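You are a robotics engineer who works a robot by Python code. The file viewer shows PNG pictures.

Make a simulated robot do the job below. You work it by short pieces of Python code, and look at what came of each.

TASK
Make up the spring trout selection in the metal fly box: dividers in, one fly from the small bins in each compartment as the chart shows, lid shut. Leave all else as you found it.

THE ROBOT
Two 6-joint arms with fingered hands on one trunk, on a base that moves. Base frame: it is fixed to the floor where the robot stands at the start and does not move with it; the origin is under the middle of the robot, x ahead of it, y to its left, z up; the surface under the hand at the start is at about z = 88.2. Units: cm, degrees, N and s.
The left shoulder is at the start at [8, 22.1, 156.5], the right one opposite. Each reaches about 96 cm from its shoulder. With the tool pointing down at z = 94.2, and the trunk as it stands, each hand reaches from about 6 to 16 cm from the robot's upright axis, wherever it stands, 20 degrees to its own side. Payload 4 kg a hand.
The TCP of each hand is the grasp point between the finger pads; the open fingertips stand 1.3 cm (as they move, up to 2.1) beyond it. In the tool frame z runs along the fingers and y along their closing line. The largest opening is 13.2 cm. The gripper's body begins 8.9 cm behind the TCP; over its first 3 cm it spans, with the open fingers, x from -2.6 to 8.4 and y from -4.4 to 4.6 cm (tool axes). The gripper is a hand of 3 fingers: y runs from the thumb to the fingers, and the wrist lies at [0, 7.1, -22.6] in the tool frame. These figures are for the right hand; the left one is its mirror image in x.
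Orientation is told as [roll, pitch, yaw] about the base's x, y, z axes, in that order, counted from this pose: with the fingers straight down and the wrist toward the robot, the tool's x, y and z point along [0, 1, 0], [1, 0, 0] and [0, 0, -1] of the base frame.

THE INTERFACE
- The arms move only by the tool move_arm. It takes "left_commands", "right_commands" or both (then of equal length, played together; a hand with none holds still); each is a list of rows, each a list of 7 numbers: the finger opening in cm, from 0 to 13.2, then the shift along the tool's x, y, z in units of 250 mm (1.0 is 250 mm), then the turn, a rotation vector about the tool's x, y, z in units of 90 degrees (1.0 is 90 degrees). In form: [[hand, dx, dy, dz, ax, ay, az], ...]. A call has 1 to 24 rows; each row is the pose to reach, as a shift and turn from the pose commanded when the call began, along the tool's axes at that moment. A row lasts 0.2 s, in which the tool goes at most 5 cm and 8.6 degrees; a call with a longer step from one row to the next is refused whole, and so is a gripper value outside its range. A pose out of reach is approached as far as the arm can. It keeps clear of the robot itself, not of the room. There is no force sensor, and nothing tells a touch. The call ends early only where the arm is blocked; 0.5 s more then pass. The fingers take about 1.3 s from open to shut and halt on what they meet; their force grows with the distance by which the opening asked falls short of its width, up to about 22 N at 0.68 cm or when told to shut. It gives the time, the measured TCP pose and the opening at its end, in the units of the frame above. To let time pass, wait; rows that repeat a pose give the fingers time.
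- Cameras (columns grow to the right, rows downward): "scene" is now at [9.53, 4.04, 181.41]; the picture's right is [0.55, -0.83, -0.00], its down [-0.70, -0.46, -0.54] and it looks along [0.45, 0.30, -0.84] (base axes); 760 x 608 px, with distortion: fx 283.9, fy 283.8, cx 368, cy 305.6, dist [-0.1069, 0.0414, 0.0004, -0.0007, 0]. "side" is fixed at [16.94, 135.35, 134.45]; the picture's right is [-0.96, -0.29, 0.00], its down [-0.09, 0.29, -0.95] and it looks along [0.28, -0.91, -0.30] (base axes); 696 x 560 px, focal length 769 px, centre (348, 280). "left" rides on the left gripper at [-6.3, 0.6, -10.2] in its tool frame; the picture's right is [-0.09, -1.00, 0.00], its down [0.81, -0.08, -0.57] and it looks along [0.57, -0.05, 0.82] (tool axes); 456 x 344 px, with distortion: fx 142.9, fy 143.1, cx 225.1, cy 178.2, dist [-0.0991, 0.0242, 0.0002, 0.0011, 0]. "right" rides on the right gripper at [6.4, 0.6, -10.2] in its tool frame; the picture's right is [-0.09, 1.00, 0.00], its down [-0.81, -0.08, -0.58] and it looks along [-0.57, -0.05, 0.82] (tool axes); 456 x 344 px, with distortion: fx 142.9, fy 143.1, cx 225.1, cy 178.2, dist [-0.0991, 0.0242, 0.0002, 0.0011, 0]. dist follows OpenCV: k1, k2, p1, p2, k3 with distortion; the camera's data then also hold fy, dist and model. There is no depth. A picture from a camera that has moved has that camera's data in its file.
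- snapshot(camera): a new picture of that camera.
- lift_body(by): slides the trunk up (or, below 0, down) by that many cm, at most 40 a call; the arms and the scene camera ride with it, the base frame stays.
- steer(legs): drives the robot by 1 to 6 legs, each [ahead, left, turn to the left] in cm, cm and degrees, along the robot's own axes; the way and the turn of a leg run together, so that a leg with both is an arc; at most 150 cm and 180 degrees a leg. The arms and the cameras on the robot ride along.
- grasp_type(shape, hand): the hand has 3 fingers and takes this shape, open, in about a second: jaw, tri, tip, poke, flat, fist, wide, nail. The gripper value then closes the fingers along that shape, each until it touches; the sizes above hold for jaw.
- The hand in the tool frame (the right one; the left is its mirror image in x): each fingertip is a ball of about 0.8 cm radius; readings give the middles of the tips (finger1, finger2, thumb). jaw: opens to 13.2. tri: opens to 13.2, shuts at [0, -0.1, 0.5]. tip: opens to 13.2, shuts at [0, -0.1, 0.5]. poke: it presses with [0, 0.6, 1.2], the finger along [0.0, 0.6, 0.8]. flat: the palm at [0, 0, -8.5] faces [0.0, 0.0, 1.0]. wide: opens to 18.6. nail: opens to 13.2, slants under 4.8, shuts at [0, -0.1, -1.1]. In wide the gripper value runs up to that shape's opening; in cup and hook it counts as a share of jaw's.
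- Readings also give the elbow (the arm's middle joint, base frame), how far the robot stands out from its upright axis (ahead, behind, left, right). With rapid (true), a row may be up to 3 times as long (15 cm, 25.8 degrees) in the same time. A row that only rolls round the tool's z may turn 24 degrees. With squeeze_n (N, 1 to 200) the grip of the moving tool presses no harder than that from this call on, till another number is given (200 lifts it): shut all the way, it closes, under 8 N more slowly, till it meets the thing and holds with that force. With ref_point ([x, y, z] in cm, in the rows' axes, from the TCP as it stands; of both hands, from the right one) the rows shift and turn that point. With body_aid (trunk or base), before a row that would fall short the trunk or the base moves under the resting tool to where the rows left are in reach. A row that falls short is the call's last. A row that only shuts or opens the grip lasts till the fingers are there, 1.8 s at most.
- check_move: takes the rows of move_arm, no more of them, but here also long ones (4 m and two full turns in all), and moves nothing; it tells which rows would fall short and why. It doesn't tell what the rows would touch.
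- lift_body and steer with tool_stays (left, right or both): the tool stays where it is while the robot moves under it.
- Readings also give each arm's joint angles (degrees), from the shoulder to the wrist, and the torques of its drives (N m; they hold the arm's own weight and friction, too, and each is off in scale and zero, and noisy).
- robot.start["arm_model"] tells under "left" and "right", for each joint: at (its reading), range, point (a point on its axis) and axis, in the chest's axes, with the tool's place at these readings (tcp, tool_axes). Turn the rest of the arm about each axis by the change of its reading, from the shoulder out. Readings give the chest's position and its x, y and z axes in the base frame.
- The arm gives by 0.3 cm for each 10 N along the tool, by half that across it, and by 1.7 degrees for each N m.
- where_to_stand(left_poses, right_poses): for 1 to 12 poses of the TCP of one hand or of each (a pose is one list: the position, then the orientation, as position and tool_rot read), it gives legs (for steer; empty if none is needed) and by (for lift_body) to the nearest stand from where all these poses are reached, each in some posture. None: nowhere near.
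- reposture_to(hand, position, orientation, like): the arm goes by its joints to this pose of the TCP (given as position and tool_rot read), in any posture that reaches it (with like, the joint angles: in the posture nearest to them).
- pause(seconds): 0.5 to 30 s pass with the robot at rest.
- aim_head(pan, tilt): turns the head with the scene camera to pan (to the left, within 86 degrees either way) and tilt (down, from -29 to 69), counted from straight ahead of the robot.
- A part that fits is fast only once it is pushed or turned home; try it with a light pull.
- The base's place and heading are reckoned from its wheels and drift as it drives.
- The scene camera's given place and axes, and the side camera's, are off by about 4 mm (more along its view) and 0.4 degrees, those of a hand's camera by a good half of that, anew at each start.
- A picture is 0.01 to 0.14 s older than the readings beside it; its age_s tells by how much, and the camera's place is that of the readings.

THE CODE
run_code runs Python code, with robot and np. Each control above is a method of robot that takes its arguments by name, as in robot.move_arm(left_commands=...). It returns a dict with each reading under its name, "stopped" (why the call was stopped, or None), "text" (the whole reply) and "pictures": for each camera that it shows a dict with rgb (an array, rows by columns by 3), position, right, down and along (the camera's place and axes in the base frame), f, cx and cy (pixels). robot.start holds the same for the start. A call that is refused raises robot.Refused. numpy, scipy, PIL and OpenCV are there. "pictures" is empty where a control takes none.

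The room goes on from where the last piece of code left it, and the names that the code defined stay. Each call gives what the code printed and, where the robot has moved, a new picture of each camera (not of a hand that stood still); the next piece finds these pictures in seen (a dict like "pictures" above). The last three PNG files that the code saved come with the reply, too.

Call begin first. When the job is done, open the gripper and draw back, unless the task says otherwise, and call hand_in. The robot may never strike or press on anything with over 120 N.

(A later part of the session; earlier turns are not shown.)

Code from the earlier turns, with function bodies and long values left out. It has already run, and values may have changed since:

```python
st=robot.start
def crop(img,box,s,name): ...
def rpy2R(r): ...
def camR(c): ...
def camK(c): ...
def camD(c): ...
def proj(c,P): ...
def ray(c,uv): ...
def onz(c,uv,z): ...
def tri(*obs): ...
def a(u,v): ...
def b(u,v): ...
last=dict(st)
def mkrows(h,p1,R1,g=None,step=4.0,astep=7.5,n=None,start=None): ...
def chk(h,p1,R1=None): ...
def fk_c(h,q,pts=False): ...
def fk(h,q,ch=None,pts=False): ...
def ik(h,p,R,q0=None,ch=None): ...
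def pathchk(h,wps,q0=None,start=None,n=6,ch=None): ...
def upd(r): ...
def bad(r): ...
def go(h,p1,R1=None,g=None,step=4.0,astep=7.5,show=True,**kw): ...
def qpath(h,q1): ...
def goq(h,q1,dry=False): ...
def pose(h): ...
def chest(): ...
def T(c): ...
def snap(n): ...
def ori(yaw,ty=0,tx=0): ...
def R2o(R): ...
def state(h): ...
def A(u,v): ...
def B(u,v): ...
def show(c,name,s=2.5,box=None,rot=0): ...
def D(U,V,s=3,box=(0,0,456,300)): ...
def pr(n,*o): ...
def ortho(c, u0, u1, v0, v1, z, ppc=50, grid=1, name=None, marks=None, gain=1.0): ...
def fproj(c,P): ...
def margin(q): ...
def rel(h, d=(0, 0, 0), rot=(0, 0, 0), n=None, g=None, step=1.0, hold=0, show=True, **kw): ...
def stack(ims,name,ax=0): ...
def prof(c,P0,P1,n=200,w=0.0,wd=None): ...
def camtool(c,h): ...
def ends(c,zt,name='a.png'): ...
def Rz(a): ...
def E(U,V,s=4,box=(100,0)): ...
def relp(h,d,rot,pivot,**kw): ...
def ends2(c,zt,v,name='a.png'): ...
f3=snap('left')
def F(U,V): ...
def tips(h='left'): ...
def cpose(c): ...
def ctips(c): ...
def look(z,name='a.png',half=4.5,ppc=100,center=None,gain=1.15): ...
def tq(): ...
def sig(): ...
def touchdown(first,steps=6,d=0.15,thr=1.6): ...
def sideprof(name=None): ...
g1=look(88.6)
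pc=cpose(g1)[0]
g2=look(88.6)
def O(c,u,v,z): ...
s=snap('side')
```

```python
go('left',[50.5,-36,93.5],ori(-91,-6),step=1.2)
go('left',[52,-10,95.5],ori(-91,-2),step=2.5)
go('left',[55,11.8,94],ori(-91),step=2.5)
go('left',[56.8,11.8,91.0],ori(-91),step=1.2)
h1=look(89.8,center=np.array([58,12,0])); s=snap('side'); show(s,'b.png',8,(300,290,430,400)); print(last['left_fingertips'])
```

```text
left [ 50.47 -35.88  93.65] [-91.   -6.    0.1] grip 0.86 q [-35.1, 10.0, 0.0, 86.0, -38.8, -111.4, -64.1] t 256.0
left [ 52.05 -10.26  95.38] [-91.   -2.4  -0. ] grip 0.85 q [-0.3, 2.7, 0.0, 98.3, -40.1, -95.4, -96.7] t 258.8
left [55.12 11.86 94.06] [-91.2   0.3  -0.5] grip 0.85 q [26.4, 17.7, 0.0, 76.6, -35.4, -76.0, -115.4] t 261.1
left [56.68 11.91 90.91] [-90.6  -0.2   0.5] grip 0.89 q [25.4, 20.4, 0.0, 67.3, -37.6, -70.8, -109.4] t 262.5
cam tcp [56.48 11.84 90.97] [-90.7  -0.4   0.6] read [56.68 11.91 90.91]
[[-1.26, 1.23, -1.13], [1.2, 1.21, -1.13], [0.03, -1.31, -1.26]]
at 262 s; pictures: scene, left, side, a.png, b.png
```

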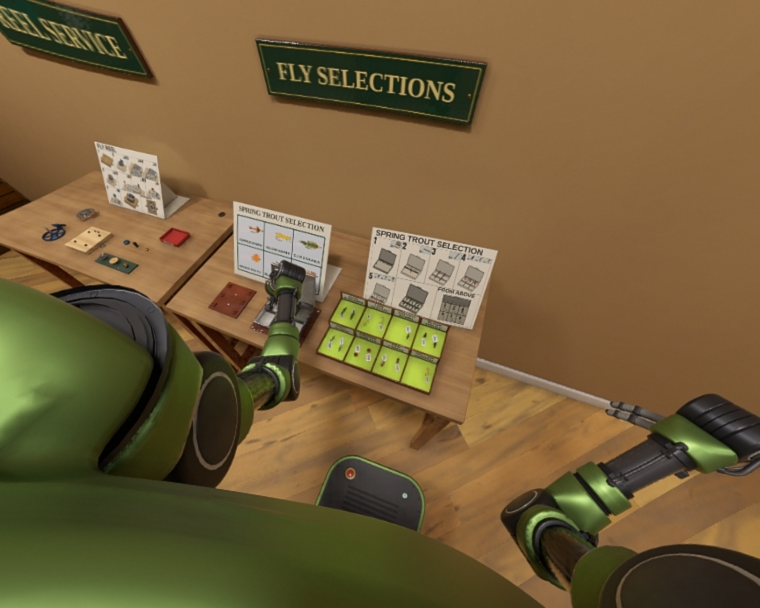

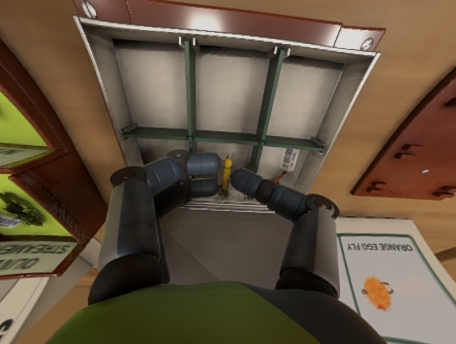

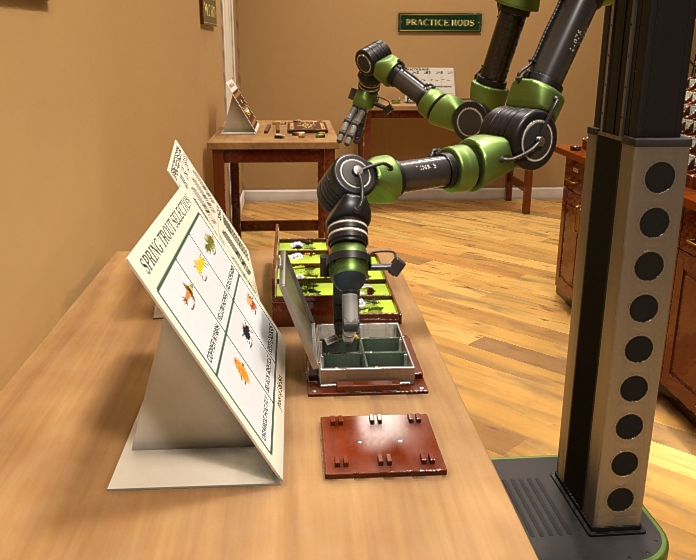

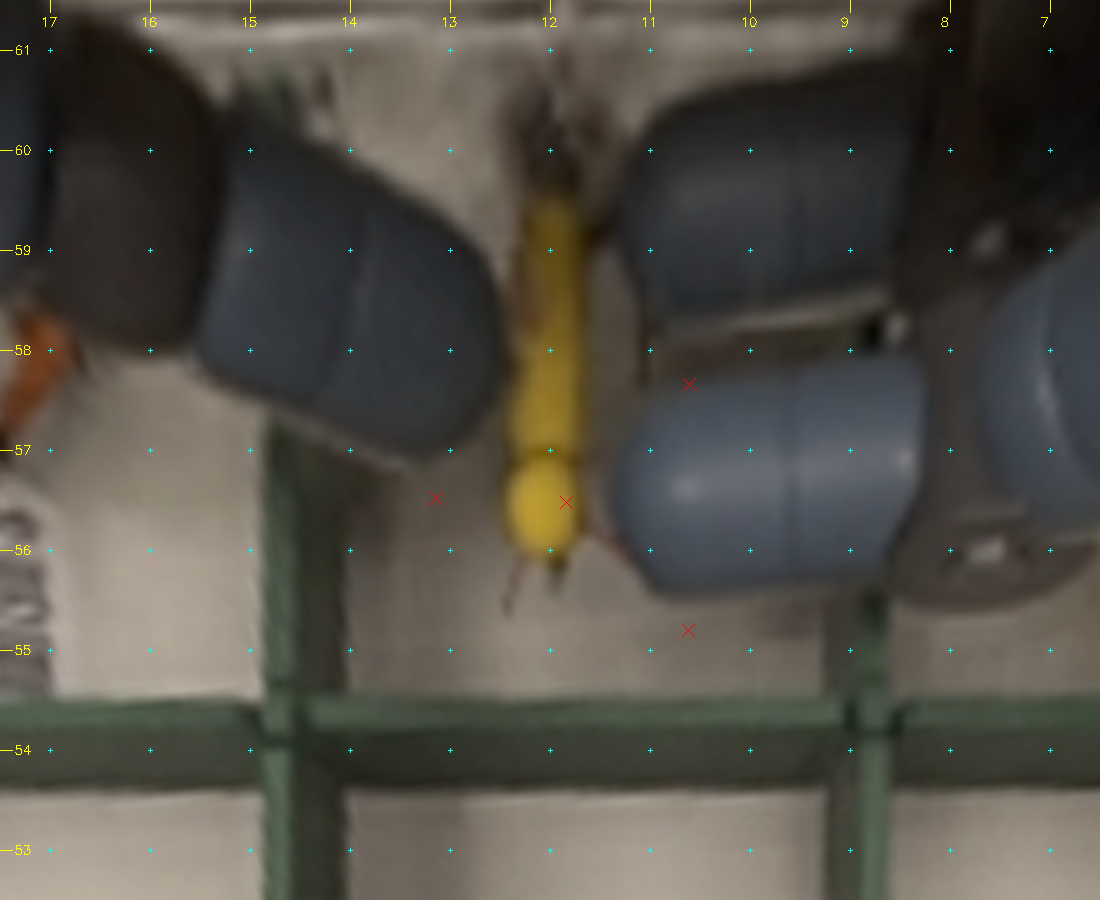

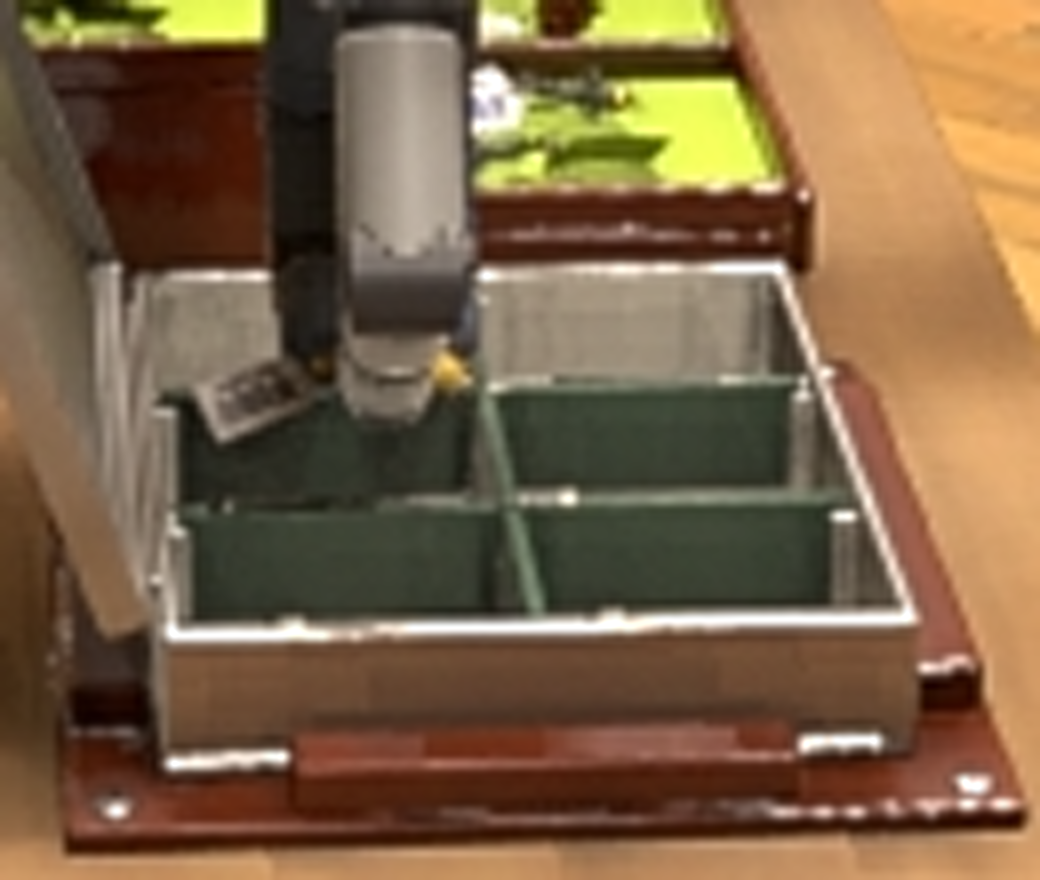

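```python
rel('left',(0.12,0.05,-0.9),n=3,hold=1); s0=sig()
rel('left',(0,0,-0.35),n=2,hold=1); print(sig()-s0)
rel('left',(0,0,-0.2),n=2,hold=1); print(sig()-s0)
h2=look(89.9,center=np.array([58,12,0])); s=snap('side'); show(s,'b.png',8,(300,290,430,400))
```

```text
left [56.77 11.89 90.16] [-90.6  -0.2   0.5] grip 0.01 q [25.3, 20.8, 0.0, 65.3, -38.0, -69.5, -108.4] t 264.5
left [56.57 12.08 89.82] [-90.6  -0.2   0.4] grip 0.01 q [25.4, 20.8, 0.0, 64.7, -38.1, -69.1, -108.1] t 265.3
0.4099999999999966
left [56.69 12.04 89.53] [-90.6  -0.2   0.4] grip 0.01 q [25.4, 20.8, 0.0, 64.3, -38.2, -68.8, -107.8] t 265.9
0.04999999999999716
cam tcp [56.52 11.95 89.58] [-90.7  -0.3   0.5] read [56.69 12.04 89.53]
at 266 s; pictures: scene, left, side, a.png, b.png
```

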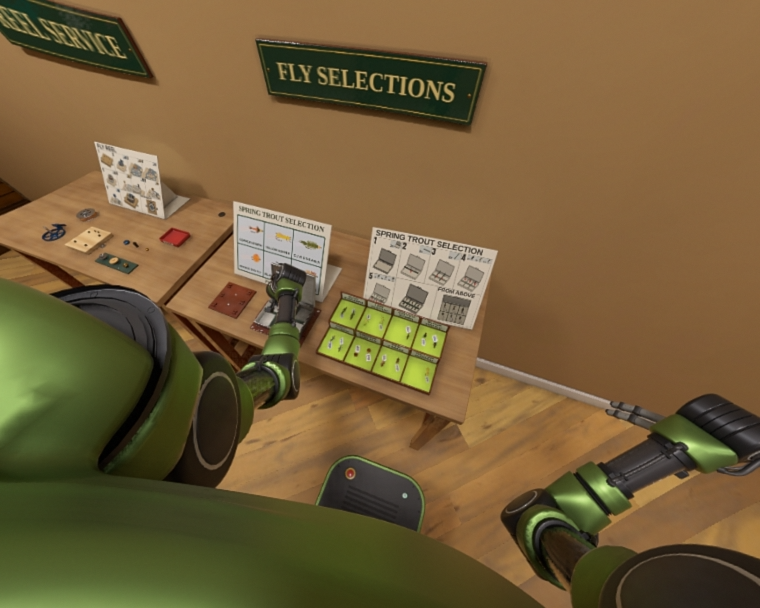

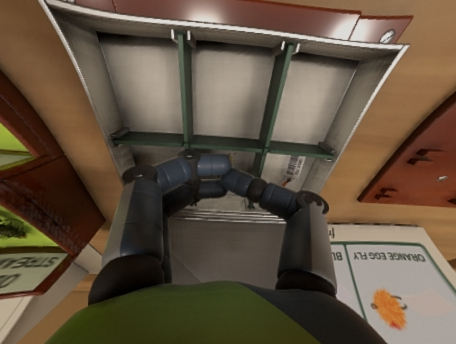

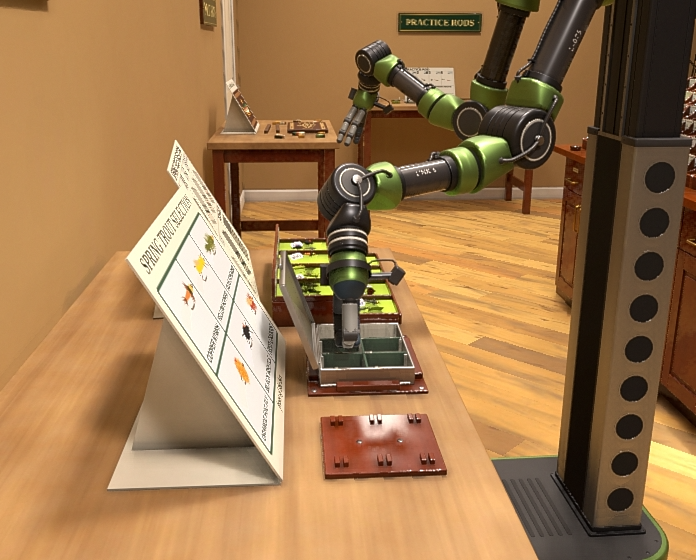

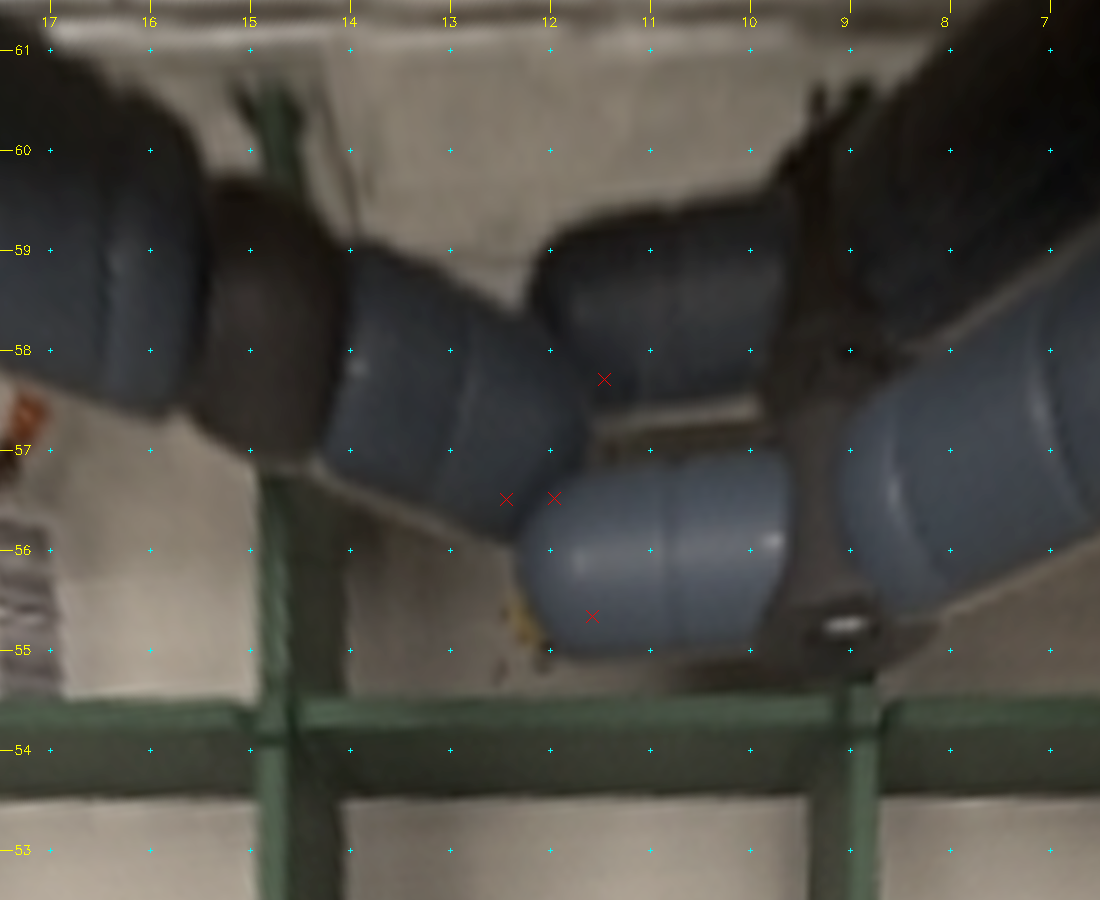

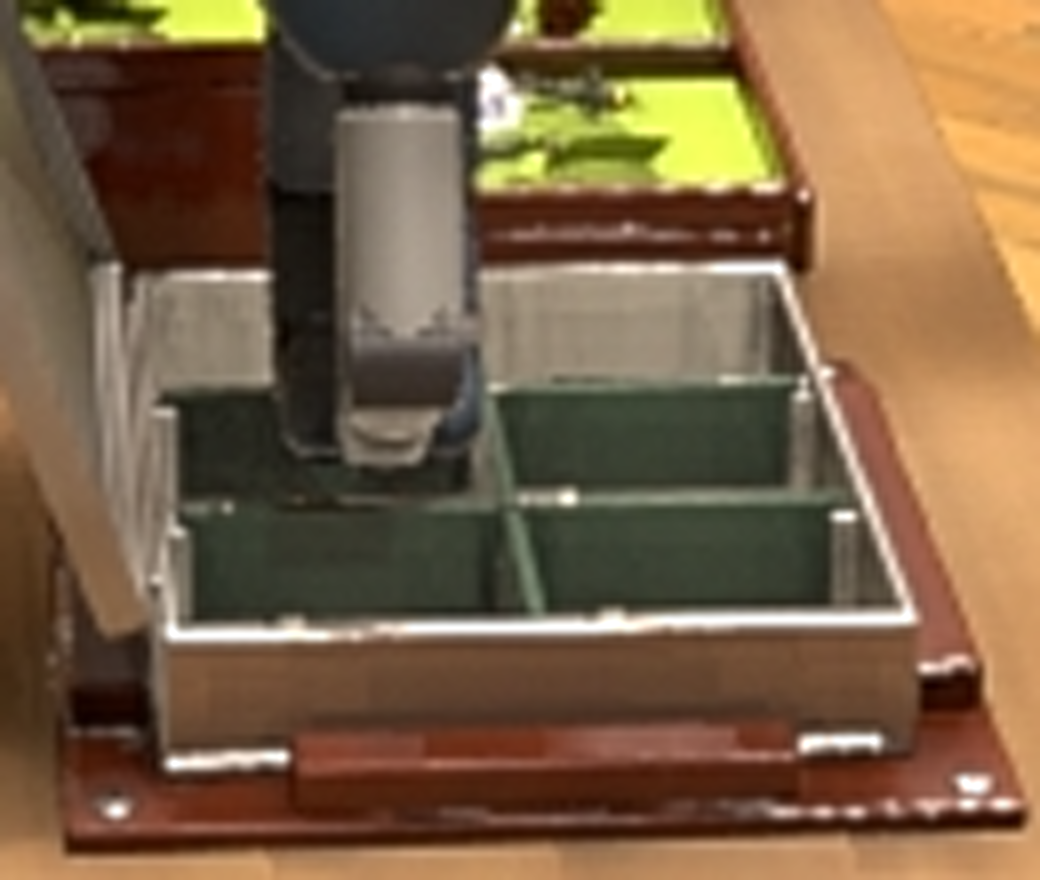

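```python
rel('left',(0,0,2.5),step=0.8)
rel('left',(0,0,0.5),g=3.5,n=2,hold=2)
h3=snap('left'); _=ortho(h3,47,62,1,22,88.3,60,1,'a.png',gain=1.3)
```

```text
left [56.67 12.07 91.95] [-90.6  -0.3   0.4] grip 0.01 q [25.4, 20.2, 0.0, 69.2, -37.2, -72.2, -110.6] t 267.2
left [56.63 12.17 92.49] [-90.6  -0.3   0.4] grip 3.48 q [25.4, 20.2, 0.0, 70.1, -37.0, -72.9, -111.2] t 268.3
at 268 s; pictures: scene, left, side, a.png
```

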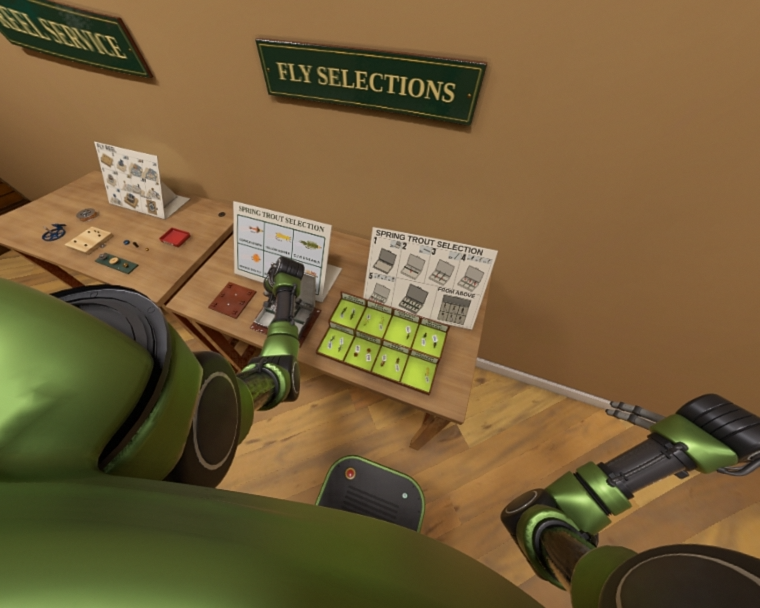

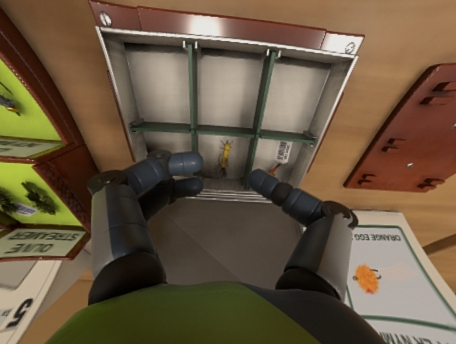

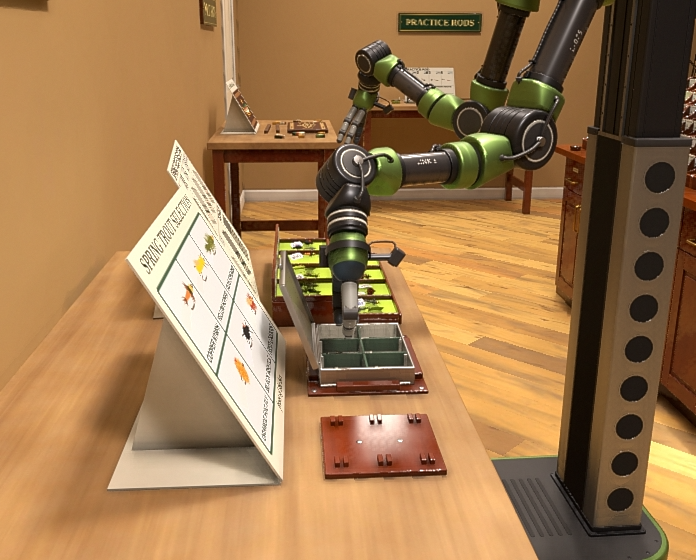

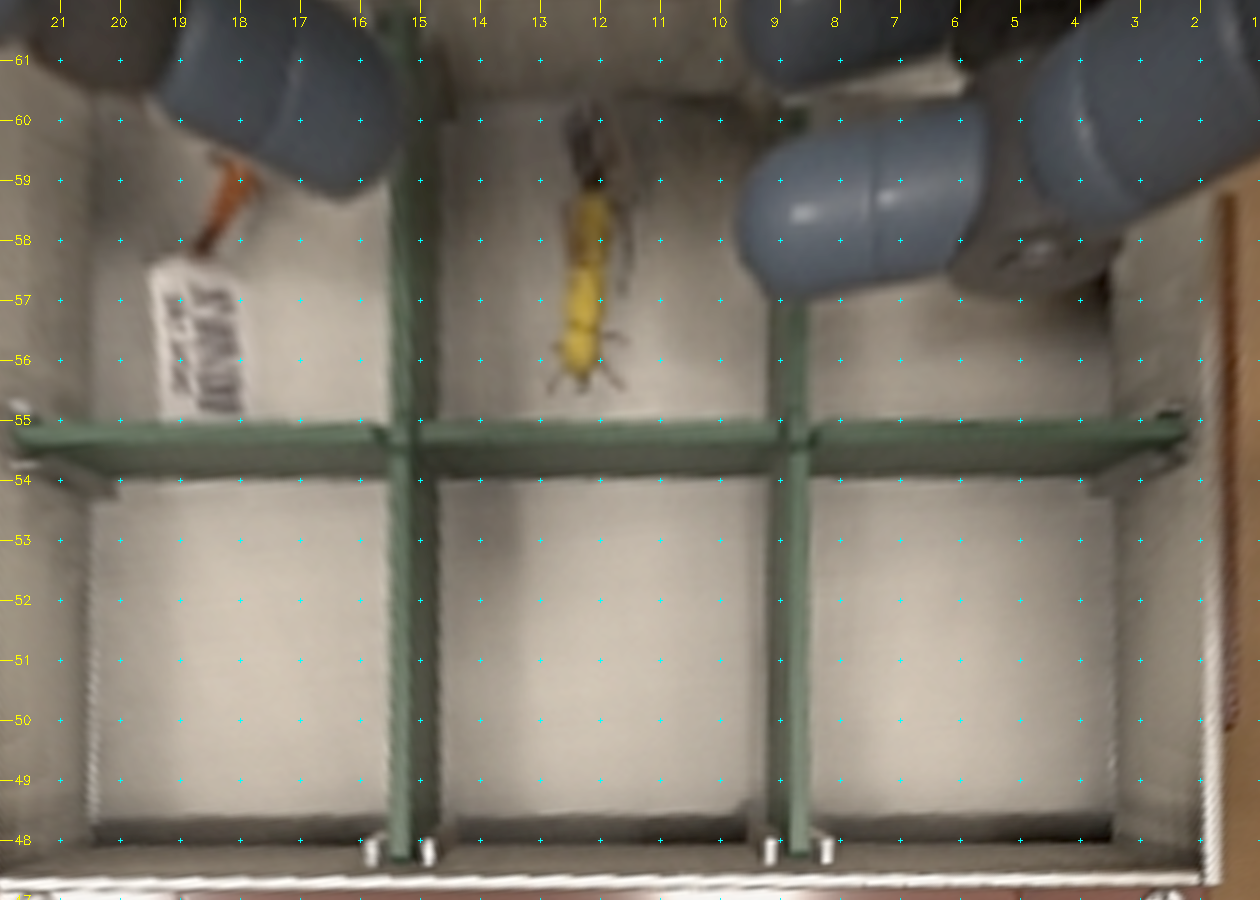

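```python
go('left',[54,8,97],ori(-91,-3),g=4.5)
go('left',[58,-8,97.5],ori(-91,-5))
k1=snap('left')
go('left',[64.5,-12,95.5],ori(-91))
k2=snap('left')
show(k1,'a.png',5,(110,60,350,220),2); show(k2,'b.png',5,(110,40,350,200),2)
_=ortho(k2,56,68,-17,-5,92.35,90,1,'c.png',gain=1.4)
```

```text
left [54.06  8.09 97.01] [-91.1  -2.7   0. ] grip 4.44 q [23.1, 12.0, 0.0, 89.2, -35.0, -81.2, -114.9] t 269.3
left [58.09 -8.14 97.55] [-91.   -5.    0.4] grip 4.49 q [2.3, 10.8, 0.0, 91.6, -40.0, -92.8, -97.9] t 270.9
left [ 64.41 -12.15  95.35] [-91.   -0.1  -0.4] grip 4.49 q [-2.3, 24.3, 0.0, 68.9, -39.5, -92.6, -91.6] t 272.6
at 273 s; pictures: scene, left, side, a.png, b.png, c.png
```

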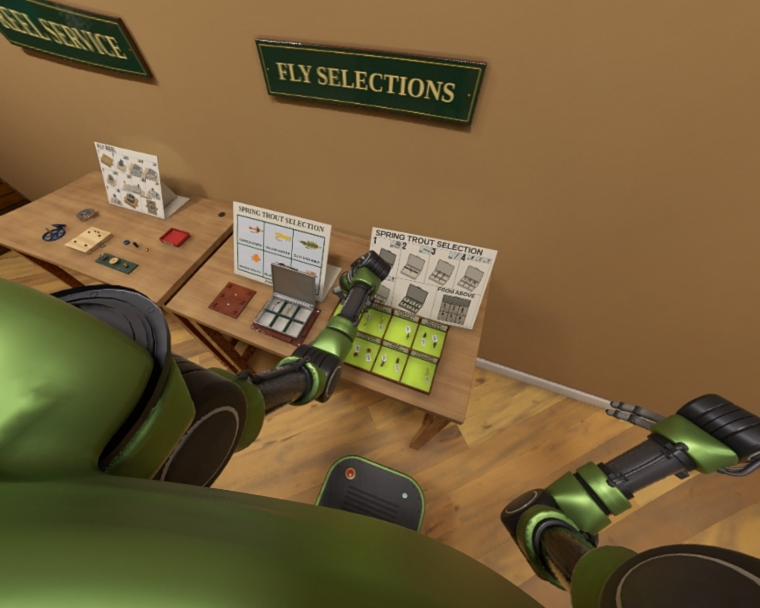

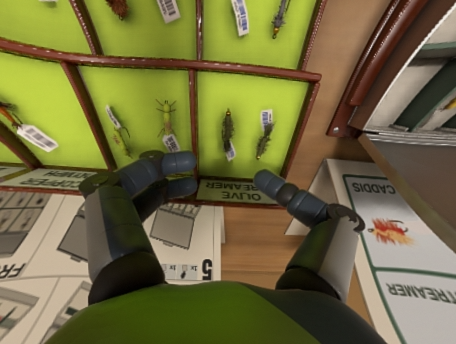

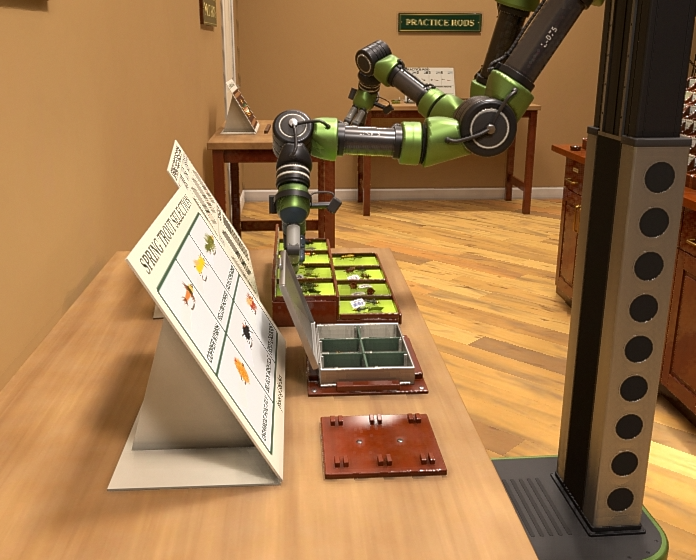

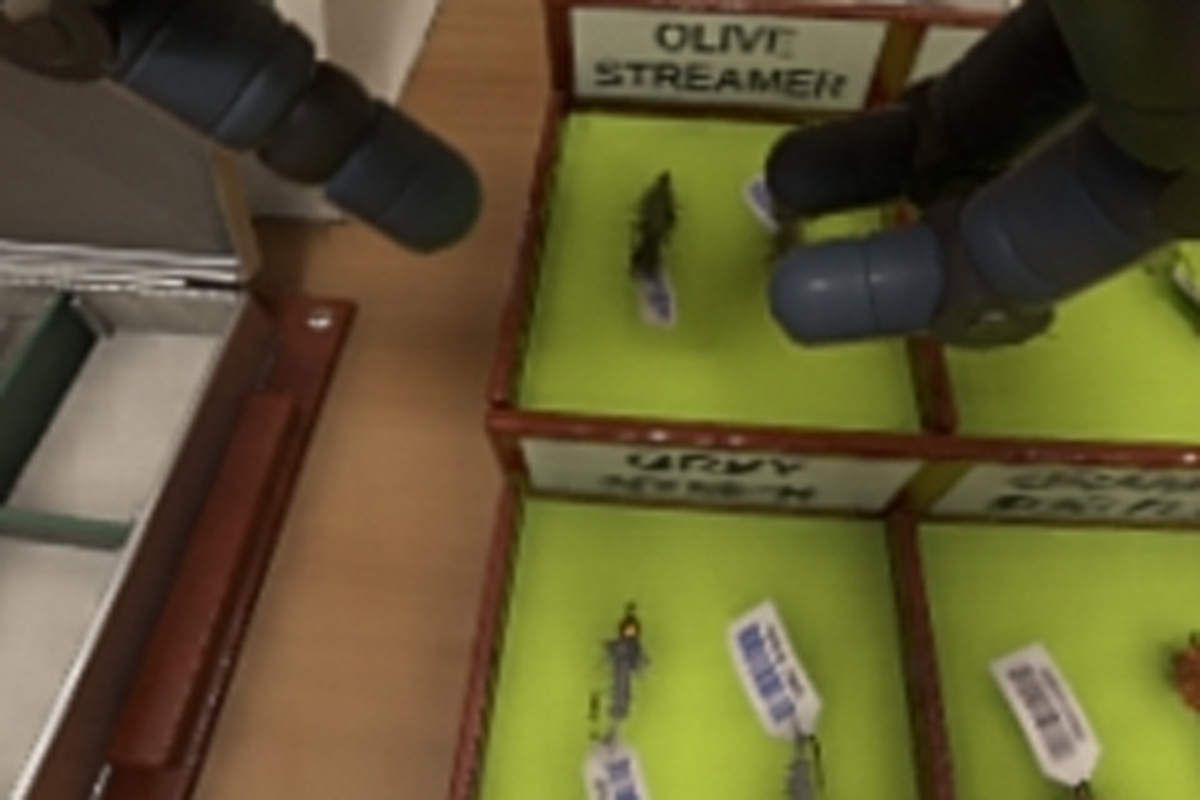

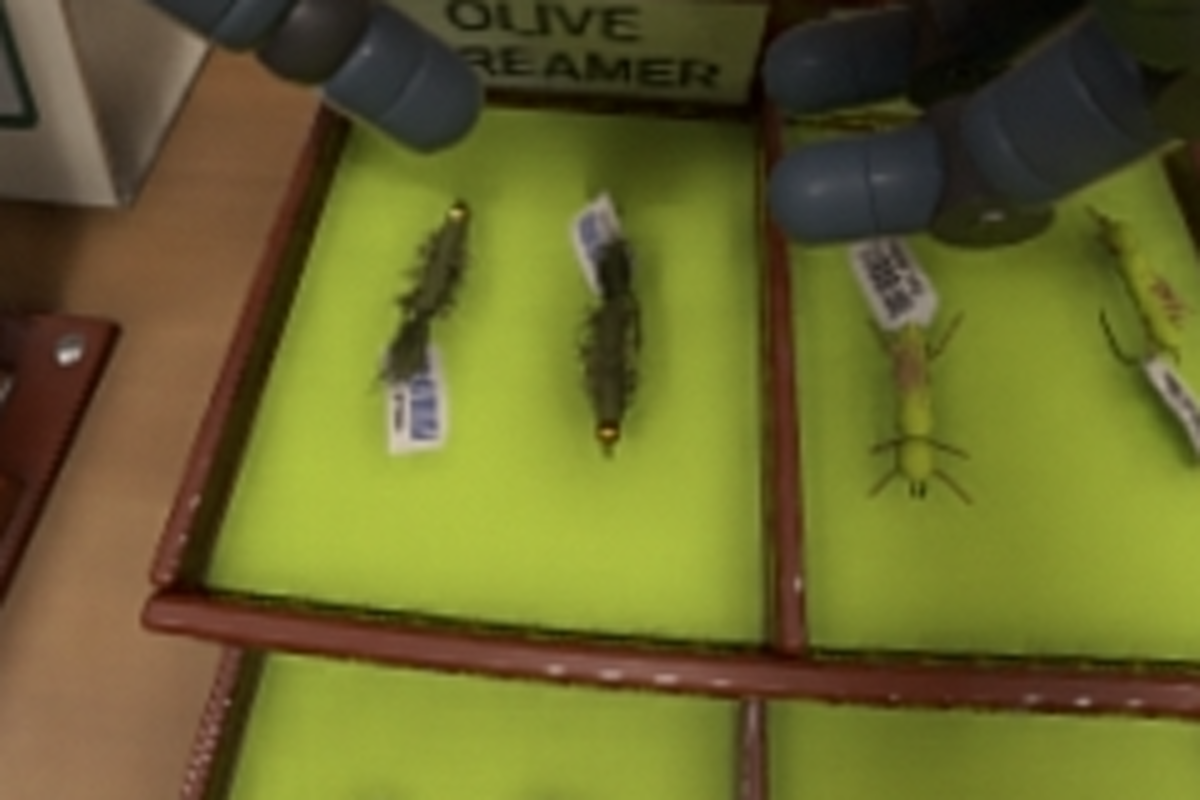

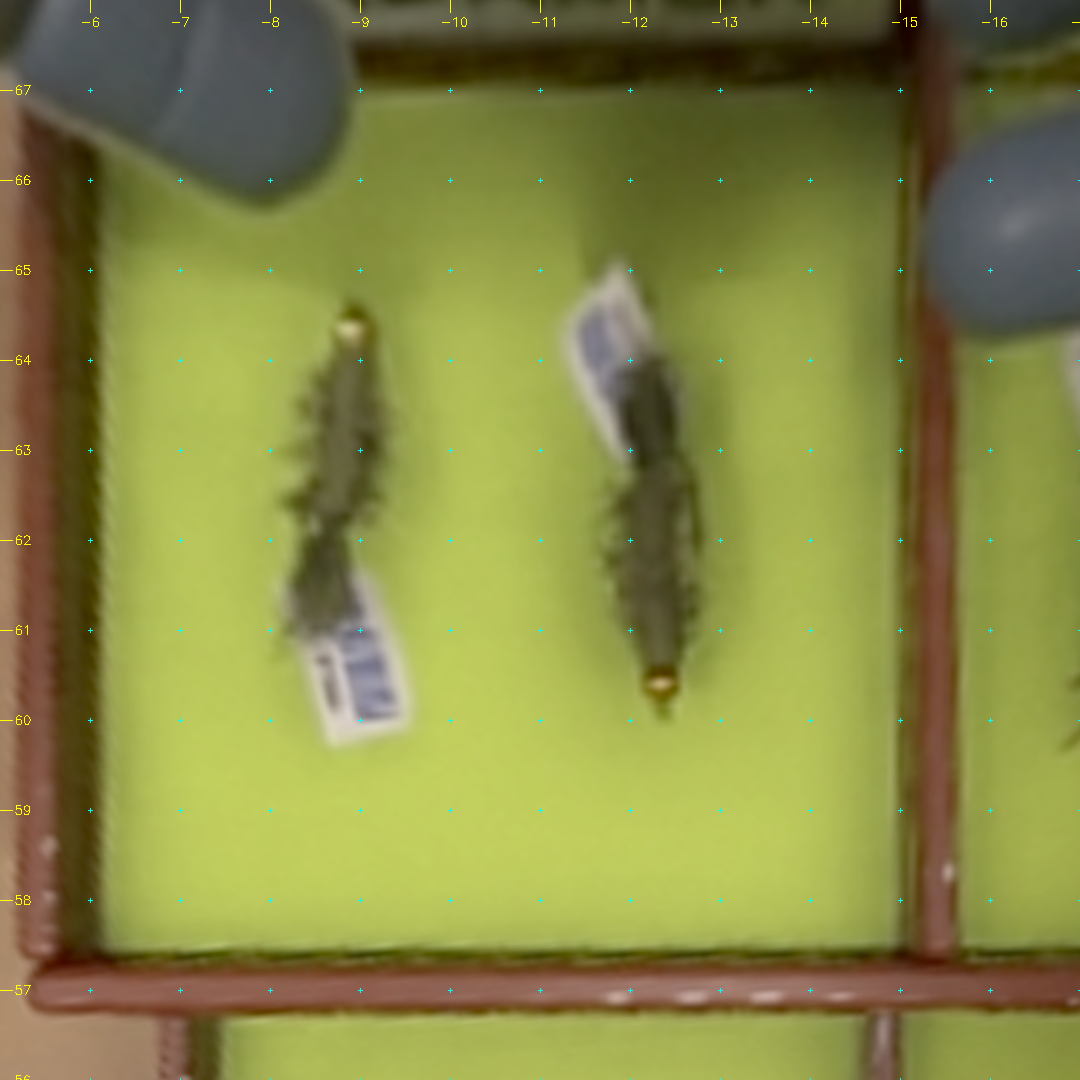

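```python
go('left',[63.0,-8.6,94.5],ori(-97),g=1.5,step=1.5)
go('left',[63.0,-8.6,93.2],ori(-97),step=1)
g1=look(92.35,'b.png'); pc=cpose(g1)[0]
rel('left',(62.9-pc[0],-8.58-pc[1],-0.2),n=2)
print(touchdown(0.8,steps=8,thr=1.5))
g2=look(92.35); print(last['left_fingertips'])
```

```text
left [63.16 -8.57 94.5 ] [-97.   0.  -0.] grip 1.49 q [1.6, 20.7, 0.0, 73.1, -39.3, -86.8, -99.6] t 274.5
left [62.9  -8.47 93.3 ] [-97.    0.1   0. ] grip 1.49 q [1.6, 20.5, 0.0, 71.1, -39.4, -85.1, -98.3] t 275.5
cam tcp [62.86 -8.44 93.3 ] [-97.1  -0.   -0. ] read [62.9  -8.47 93.3 ]
left [62.94 -8.77 93.13] [-97.    0.1   0. ] grip 1.49 q [1.4, 20.6, 0.0, 70.8, -39.5, -85.1, -98.1] t 276.3
base 23.1 [63.02 -8.62 92.29]
-0.31 [62.82 -8.8  92.35]
-1.73 [62.85 -8.7  92.18]
True
cam tcp [62.67 -8.79 92.14] [-97.1   0.1  -0.1] read [62.85 -8.7  92.18]
[[-1.23, 1.51, -1.12], [1.14, 1.55, -0.98], [0.03, -1.7, -1.22]]
at 278 s; pictures: scene, left, side, b.png, a.png
```

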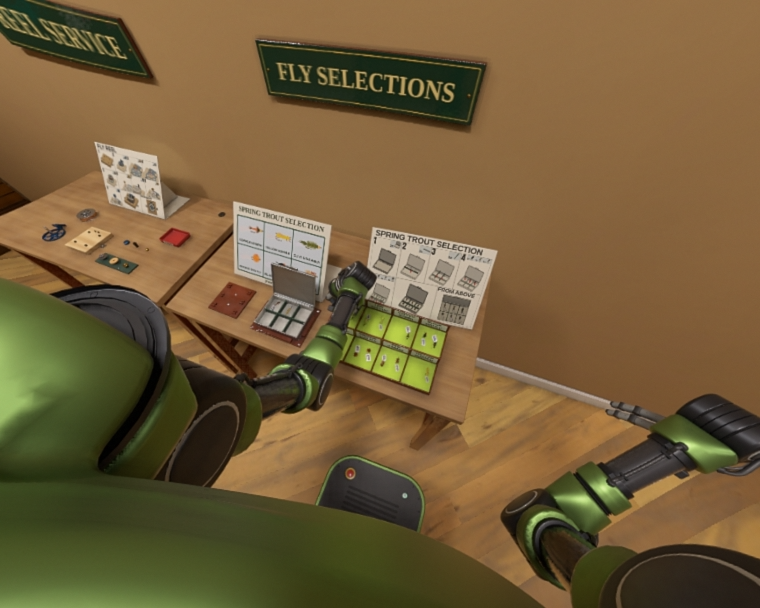

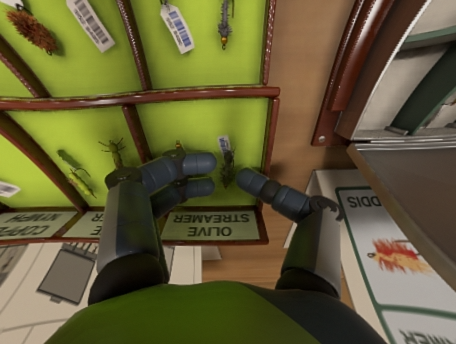

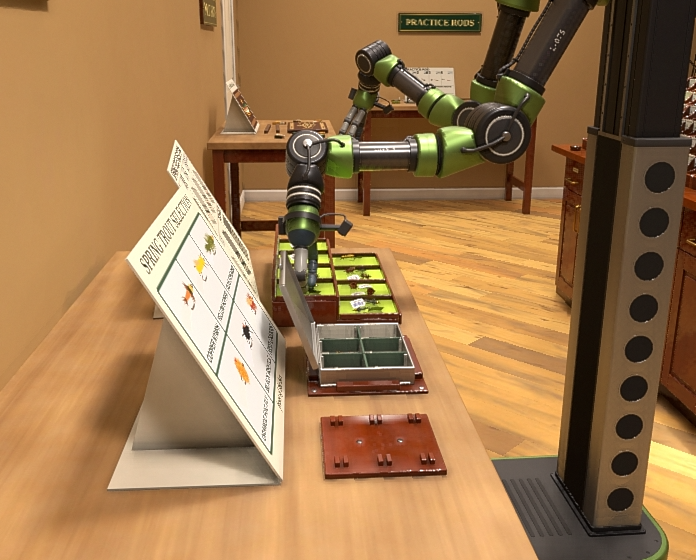

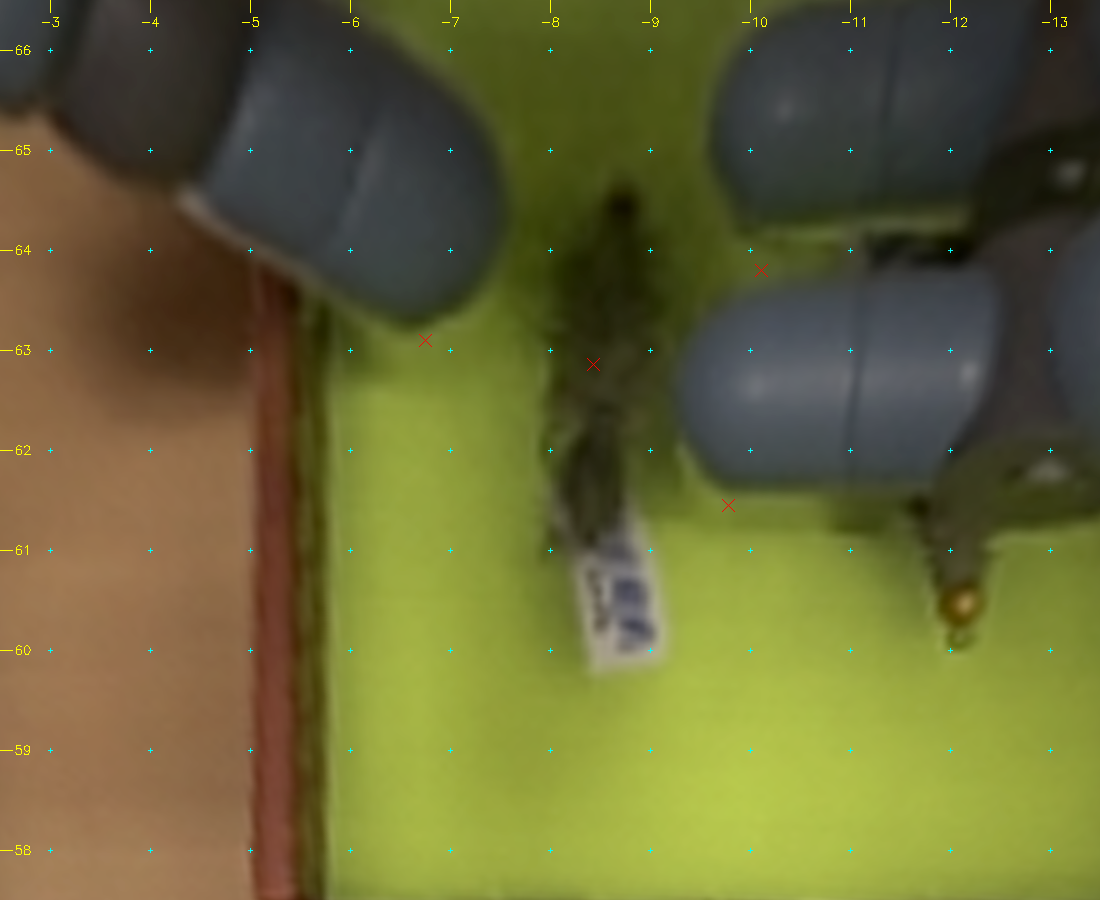

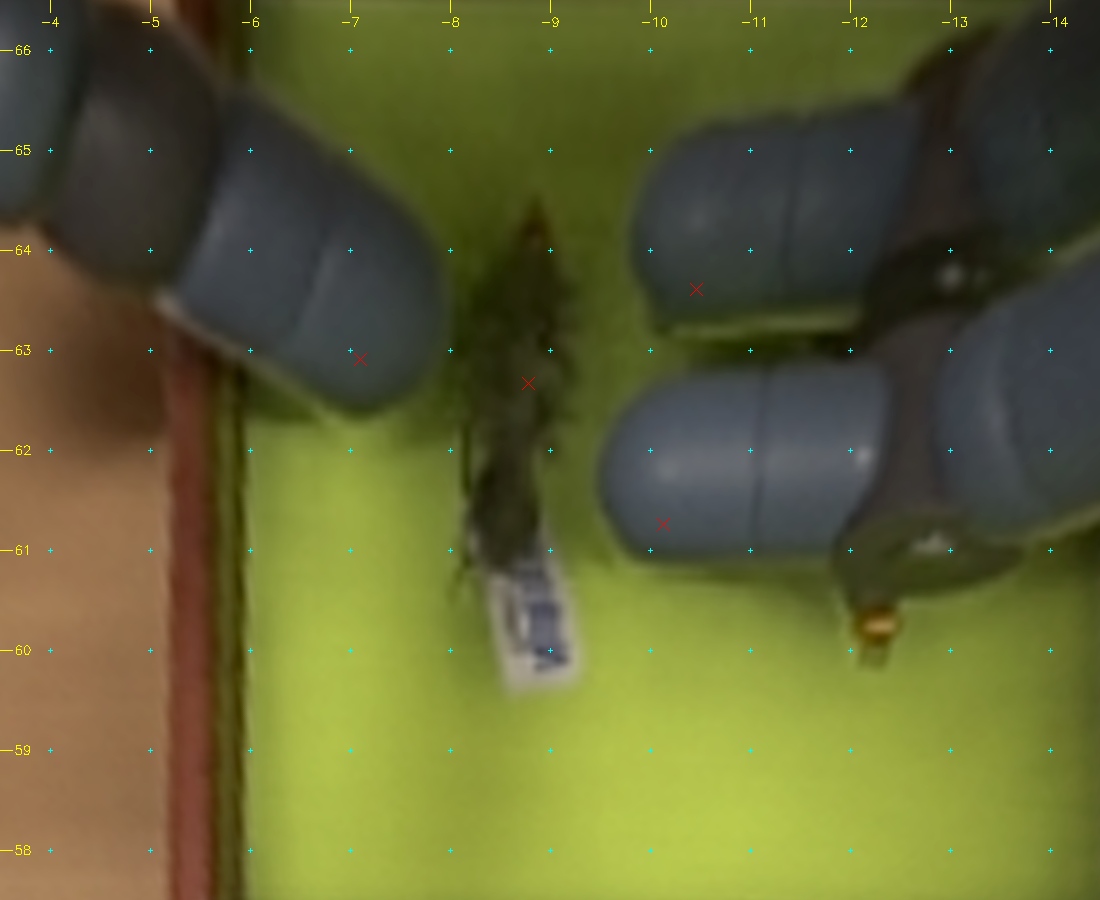

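```python
rel('left',(0,0,0.5),n=2)
pr('L bead',(k2,O(k2,64.35,-8.9,92.35)),(g1,O(g1,64.45,-8.72,92.35)),(g2,O(g2,64.2,-8.83,92.35)))
pr('R bead',(k2,O(k2,60.42,-12.33,92.35)),(g1,O(g1,60.45,-12.1,92.35)),(g2,O(g2,60.25,-12.25,92.35)))
pr('L tag c1',(k2,O(k2,59.72,-8.72,92.35)),(g1,O(g1,59.75,-8.42,92.35)),(g2,O(g2,59.55,-8.6,92.35)))
pr('L tag c2',(k2,O(k2,59.9,-9.57,92.35)),(g1,O(g1,59.9,-9.17,92.35)),(g2,O(g2,59.68,-9.32,92.35)))
pr('L body',(k2,O(k2,63.0,-8.8,92.35)),(g1,O(g1,63.0,-8.58,92.35)),(g2,O(g2,62.8,-8.72,92.35)))
pr('floor edge',(k2,O(k2,57.45,-6.12,92.35)),(g1,O(g1,57.55,-5.8,92.35)))
show(st['pictures']['left'],'a.png',7,(330,0,456,140))
```

```text
left [62.92 -8.81 92.78] [-97.    0.1   0. ] grip 1.55 q [1.4, 20.5, 0.0, 70.1, -39.5, -84.5, -97.5] t 278.9
L bead [64.56 -8.79 92.01] [0.4, 1.3, 0.9]
R bead [ 60.5  -12.32  91.93] [0.1, 1.5, 1.6]
L tag c1 [59.83 -8.52 91.7 ] [0.4, 1.7, 1.5]
L tag c2 [60.08 -9.33 91.37] [0.5, 1.6, 1.2]
L body [63.21 -8.66 91.84] [0.1, 1.1, 1.1]
floor edge [57.52 -5.69 91.61] [1.5, 1.6]
at 279 s; pictures: scene, left, side, a.png
```

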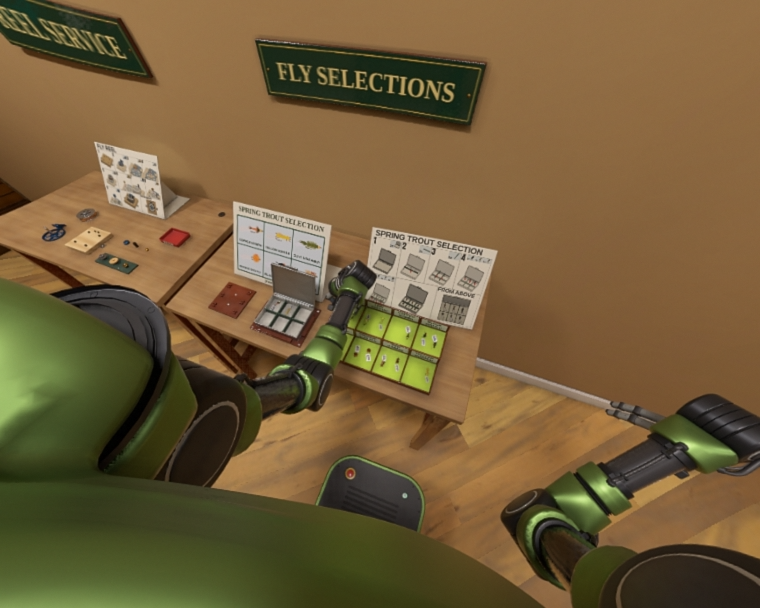

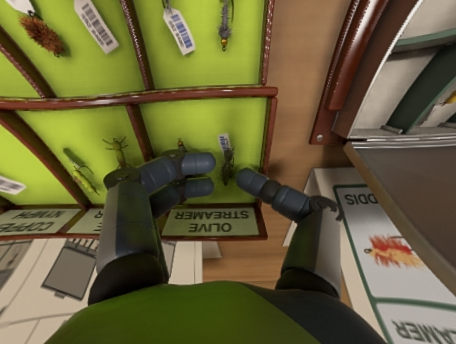

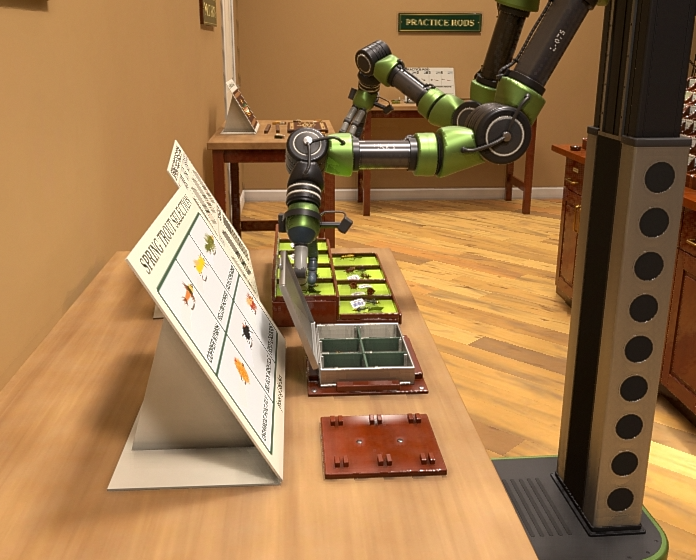

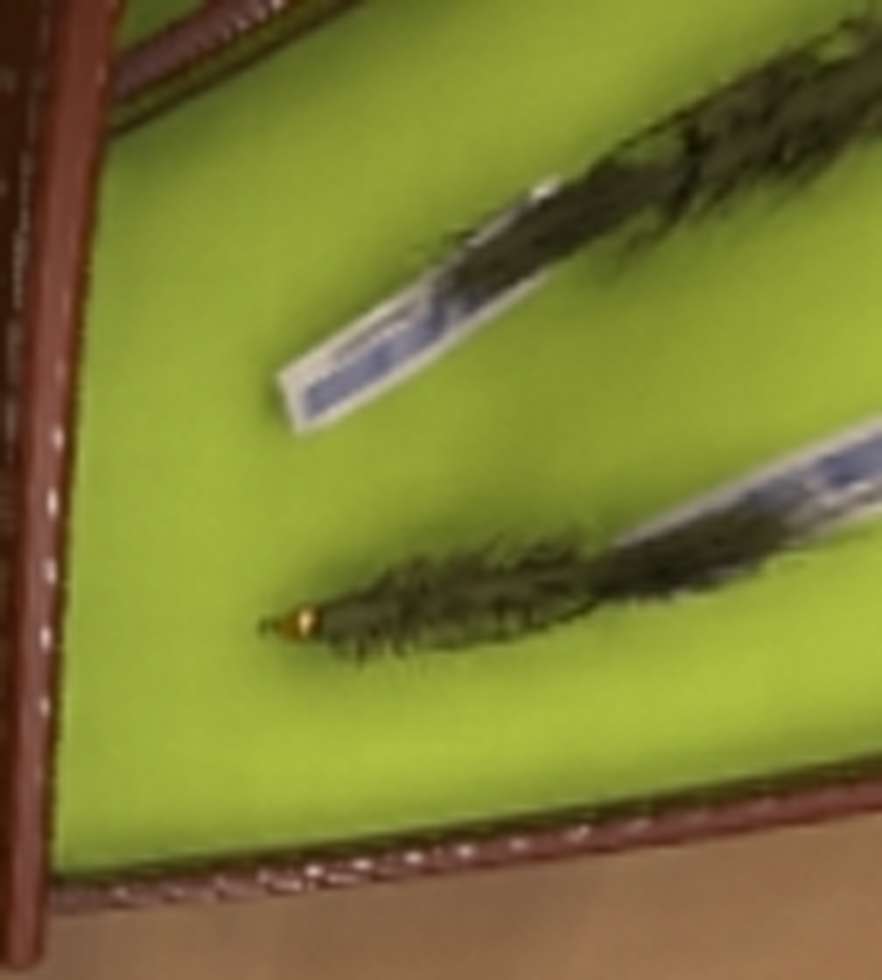

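```python
def reshape(shp,g):
    r=upd(robot.grasp_type(shape=shp,hand='left')); rel('left',g=g,n=1,hold=2,show=False); print(shp,last['left_grip_width'])
go('left',[61,-11,98],ori(-96),step=2)
go('left',[57,-16,101],ori(-96,-5))
reshape('tip',1.7)
go('left',[62,-9.5,98],ori(-96))
go('left',[62.95,-8.72,94.6],ori(-96),step=1.2)
g1=look(92.25,'b.png'); pc=cpose(g1)[0]
```

```text
left [ 60.95 -10.81  97.7 ] [-96.2   0.1   0.1] grip 1.55 q [-1.1, 17.3, 0.0, 83.2, -39.9, -94.2, -101.3] t 280.1
left [ 56.92 -16.32 100.94] [-96.   -4.9  -0. ] grip 1.56 q [-8.1, 9.5, 0.0, 99.0, -41.5, -100.8, -98.1] t 281.1
tip 1.9
left [61.82 -9.22 97.99] [-95.8  -0.3  -0.2] grip 1.88 q [0.8, 18.7, 0.0, 81.8, -39.5, -93.0, -102.1] t 286.2
left [63.3  -9.01 94.73] [-95.8  -0.1  -0. ] grip 1.88 q [1.1, 21.1, 0.0, 72.6, -39.6, -87.7, -98.2] t 287.5
cam tcp [63.2  -8.9  94.82] [-95.8  -0.2   0.2] read [63.3  -9.01 94.73]
at 288 s; pictures: scene, left, side, b.png
```

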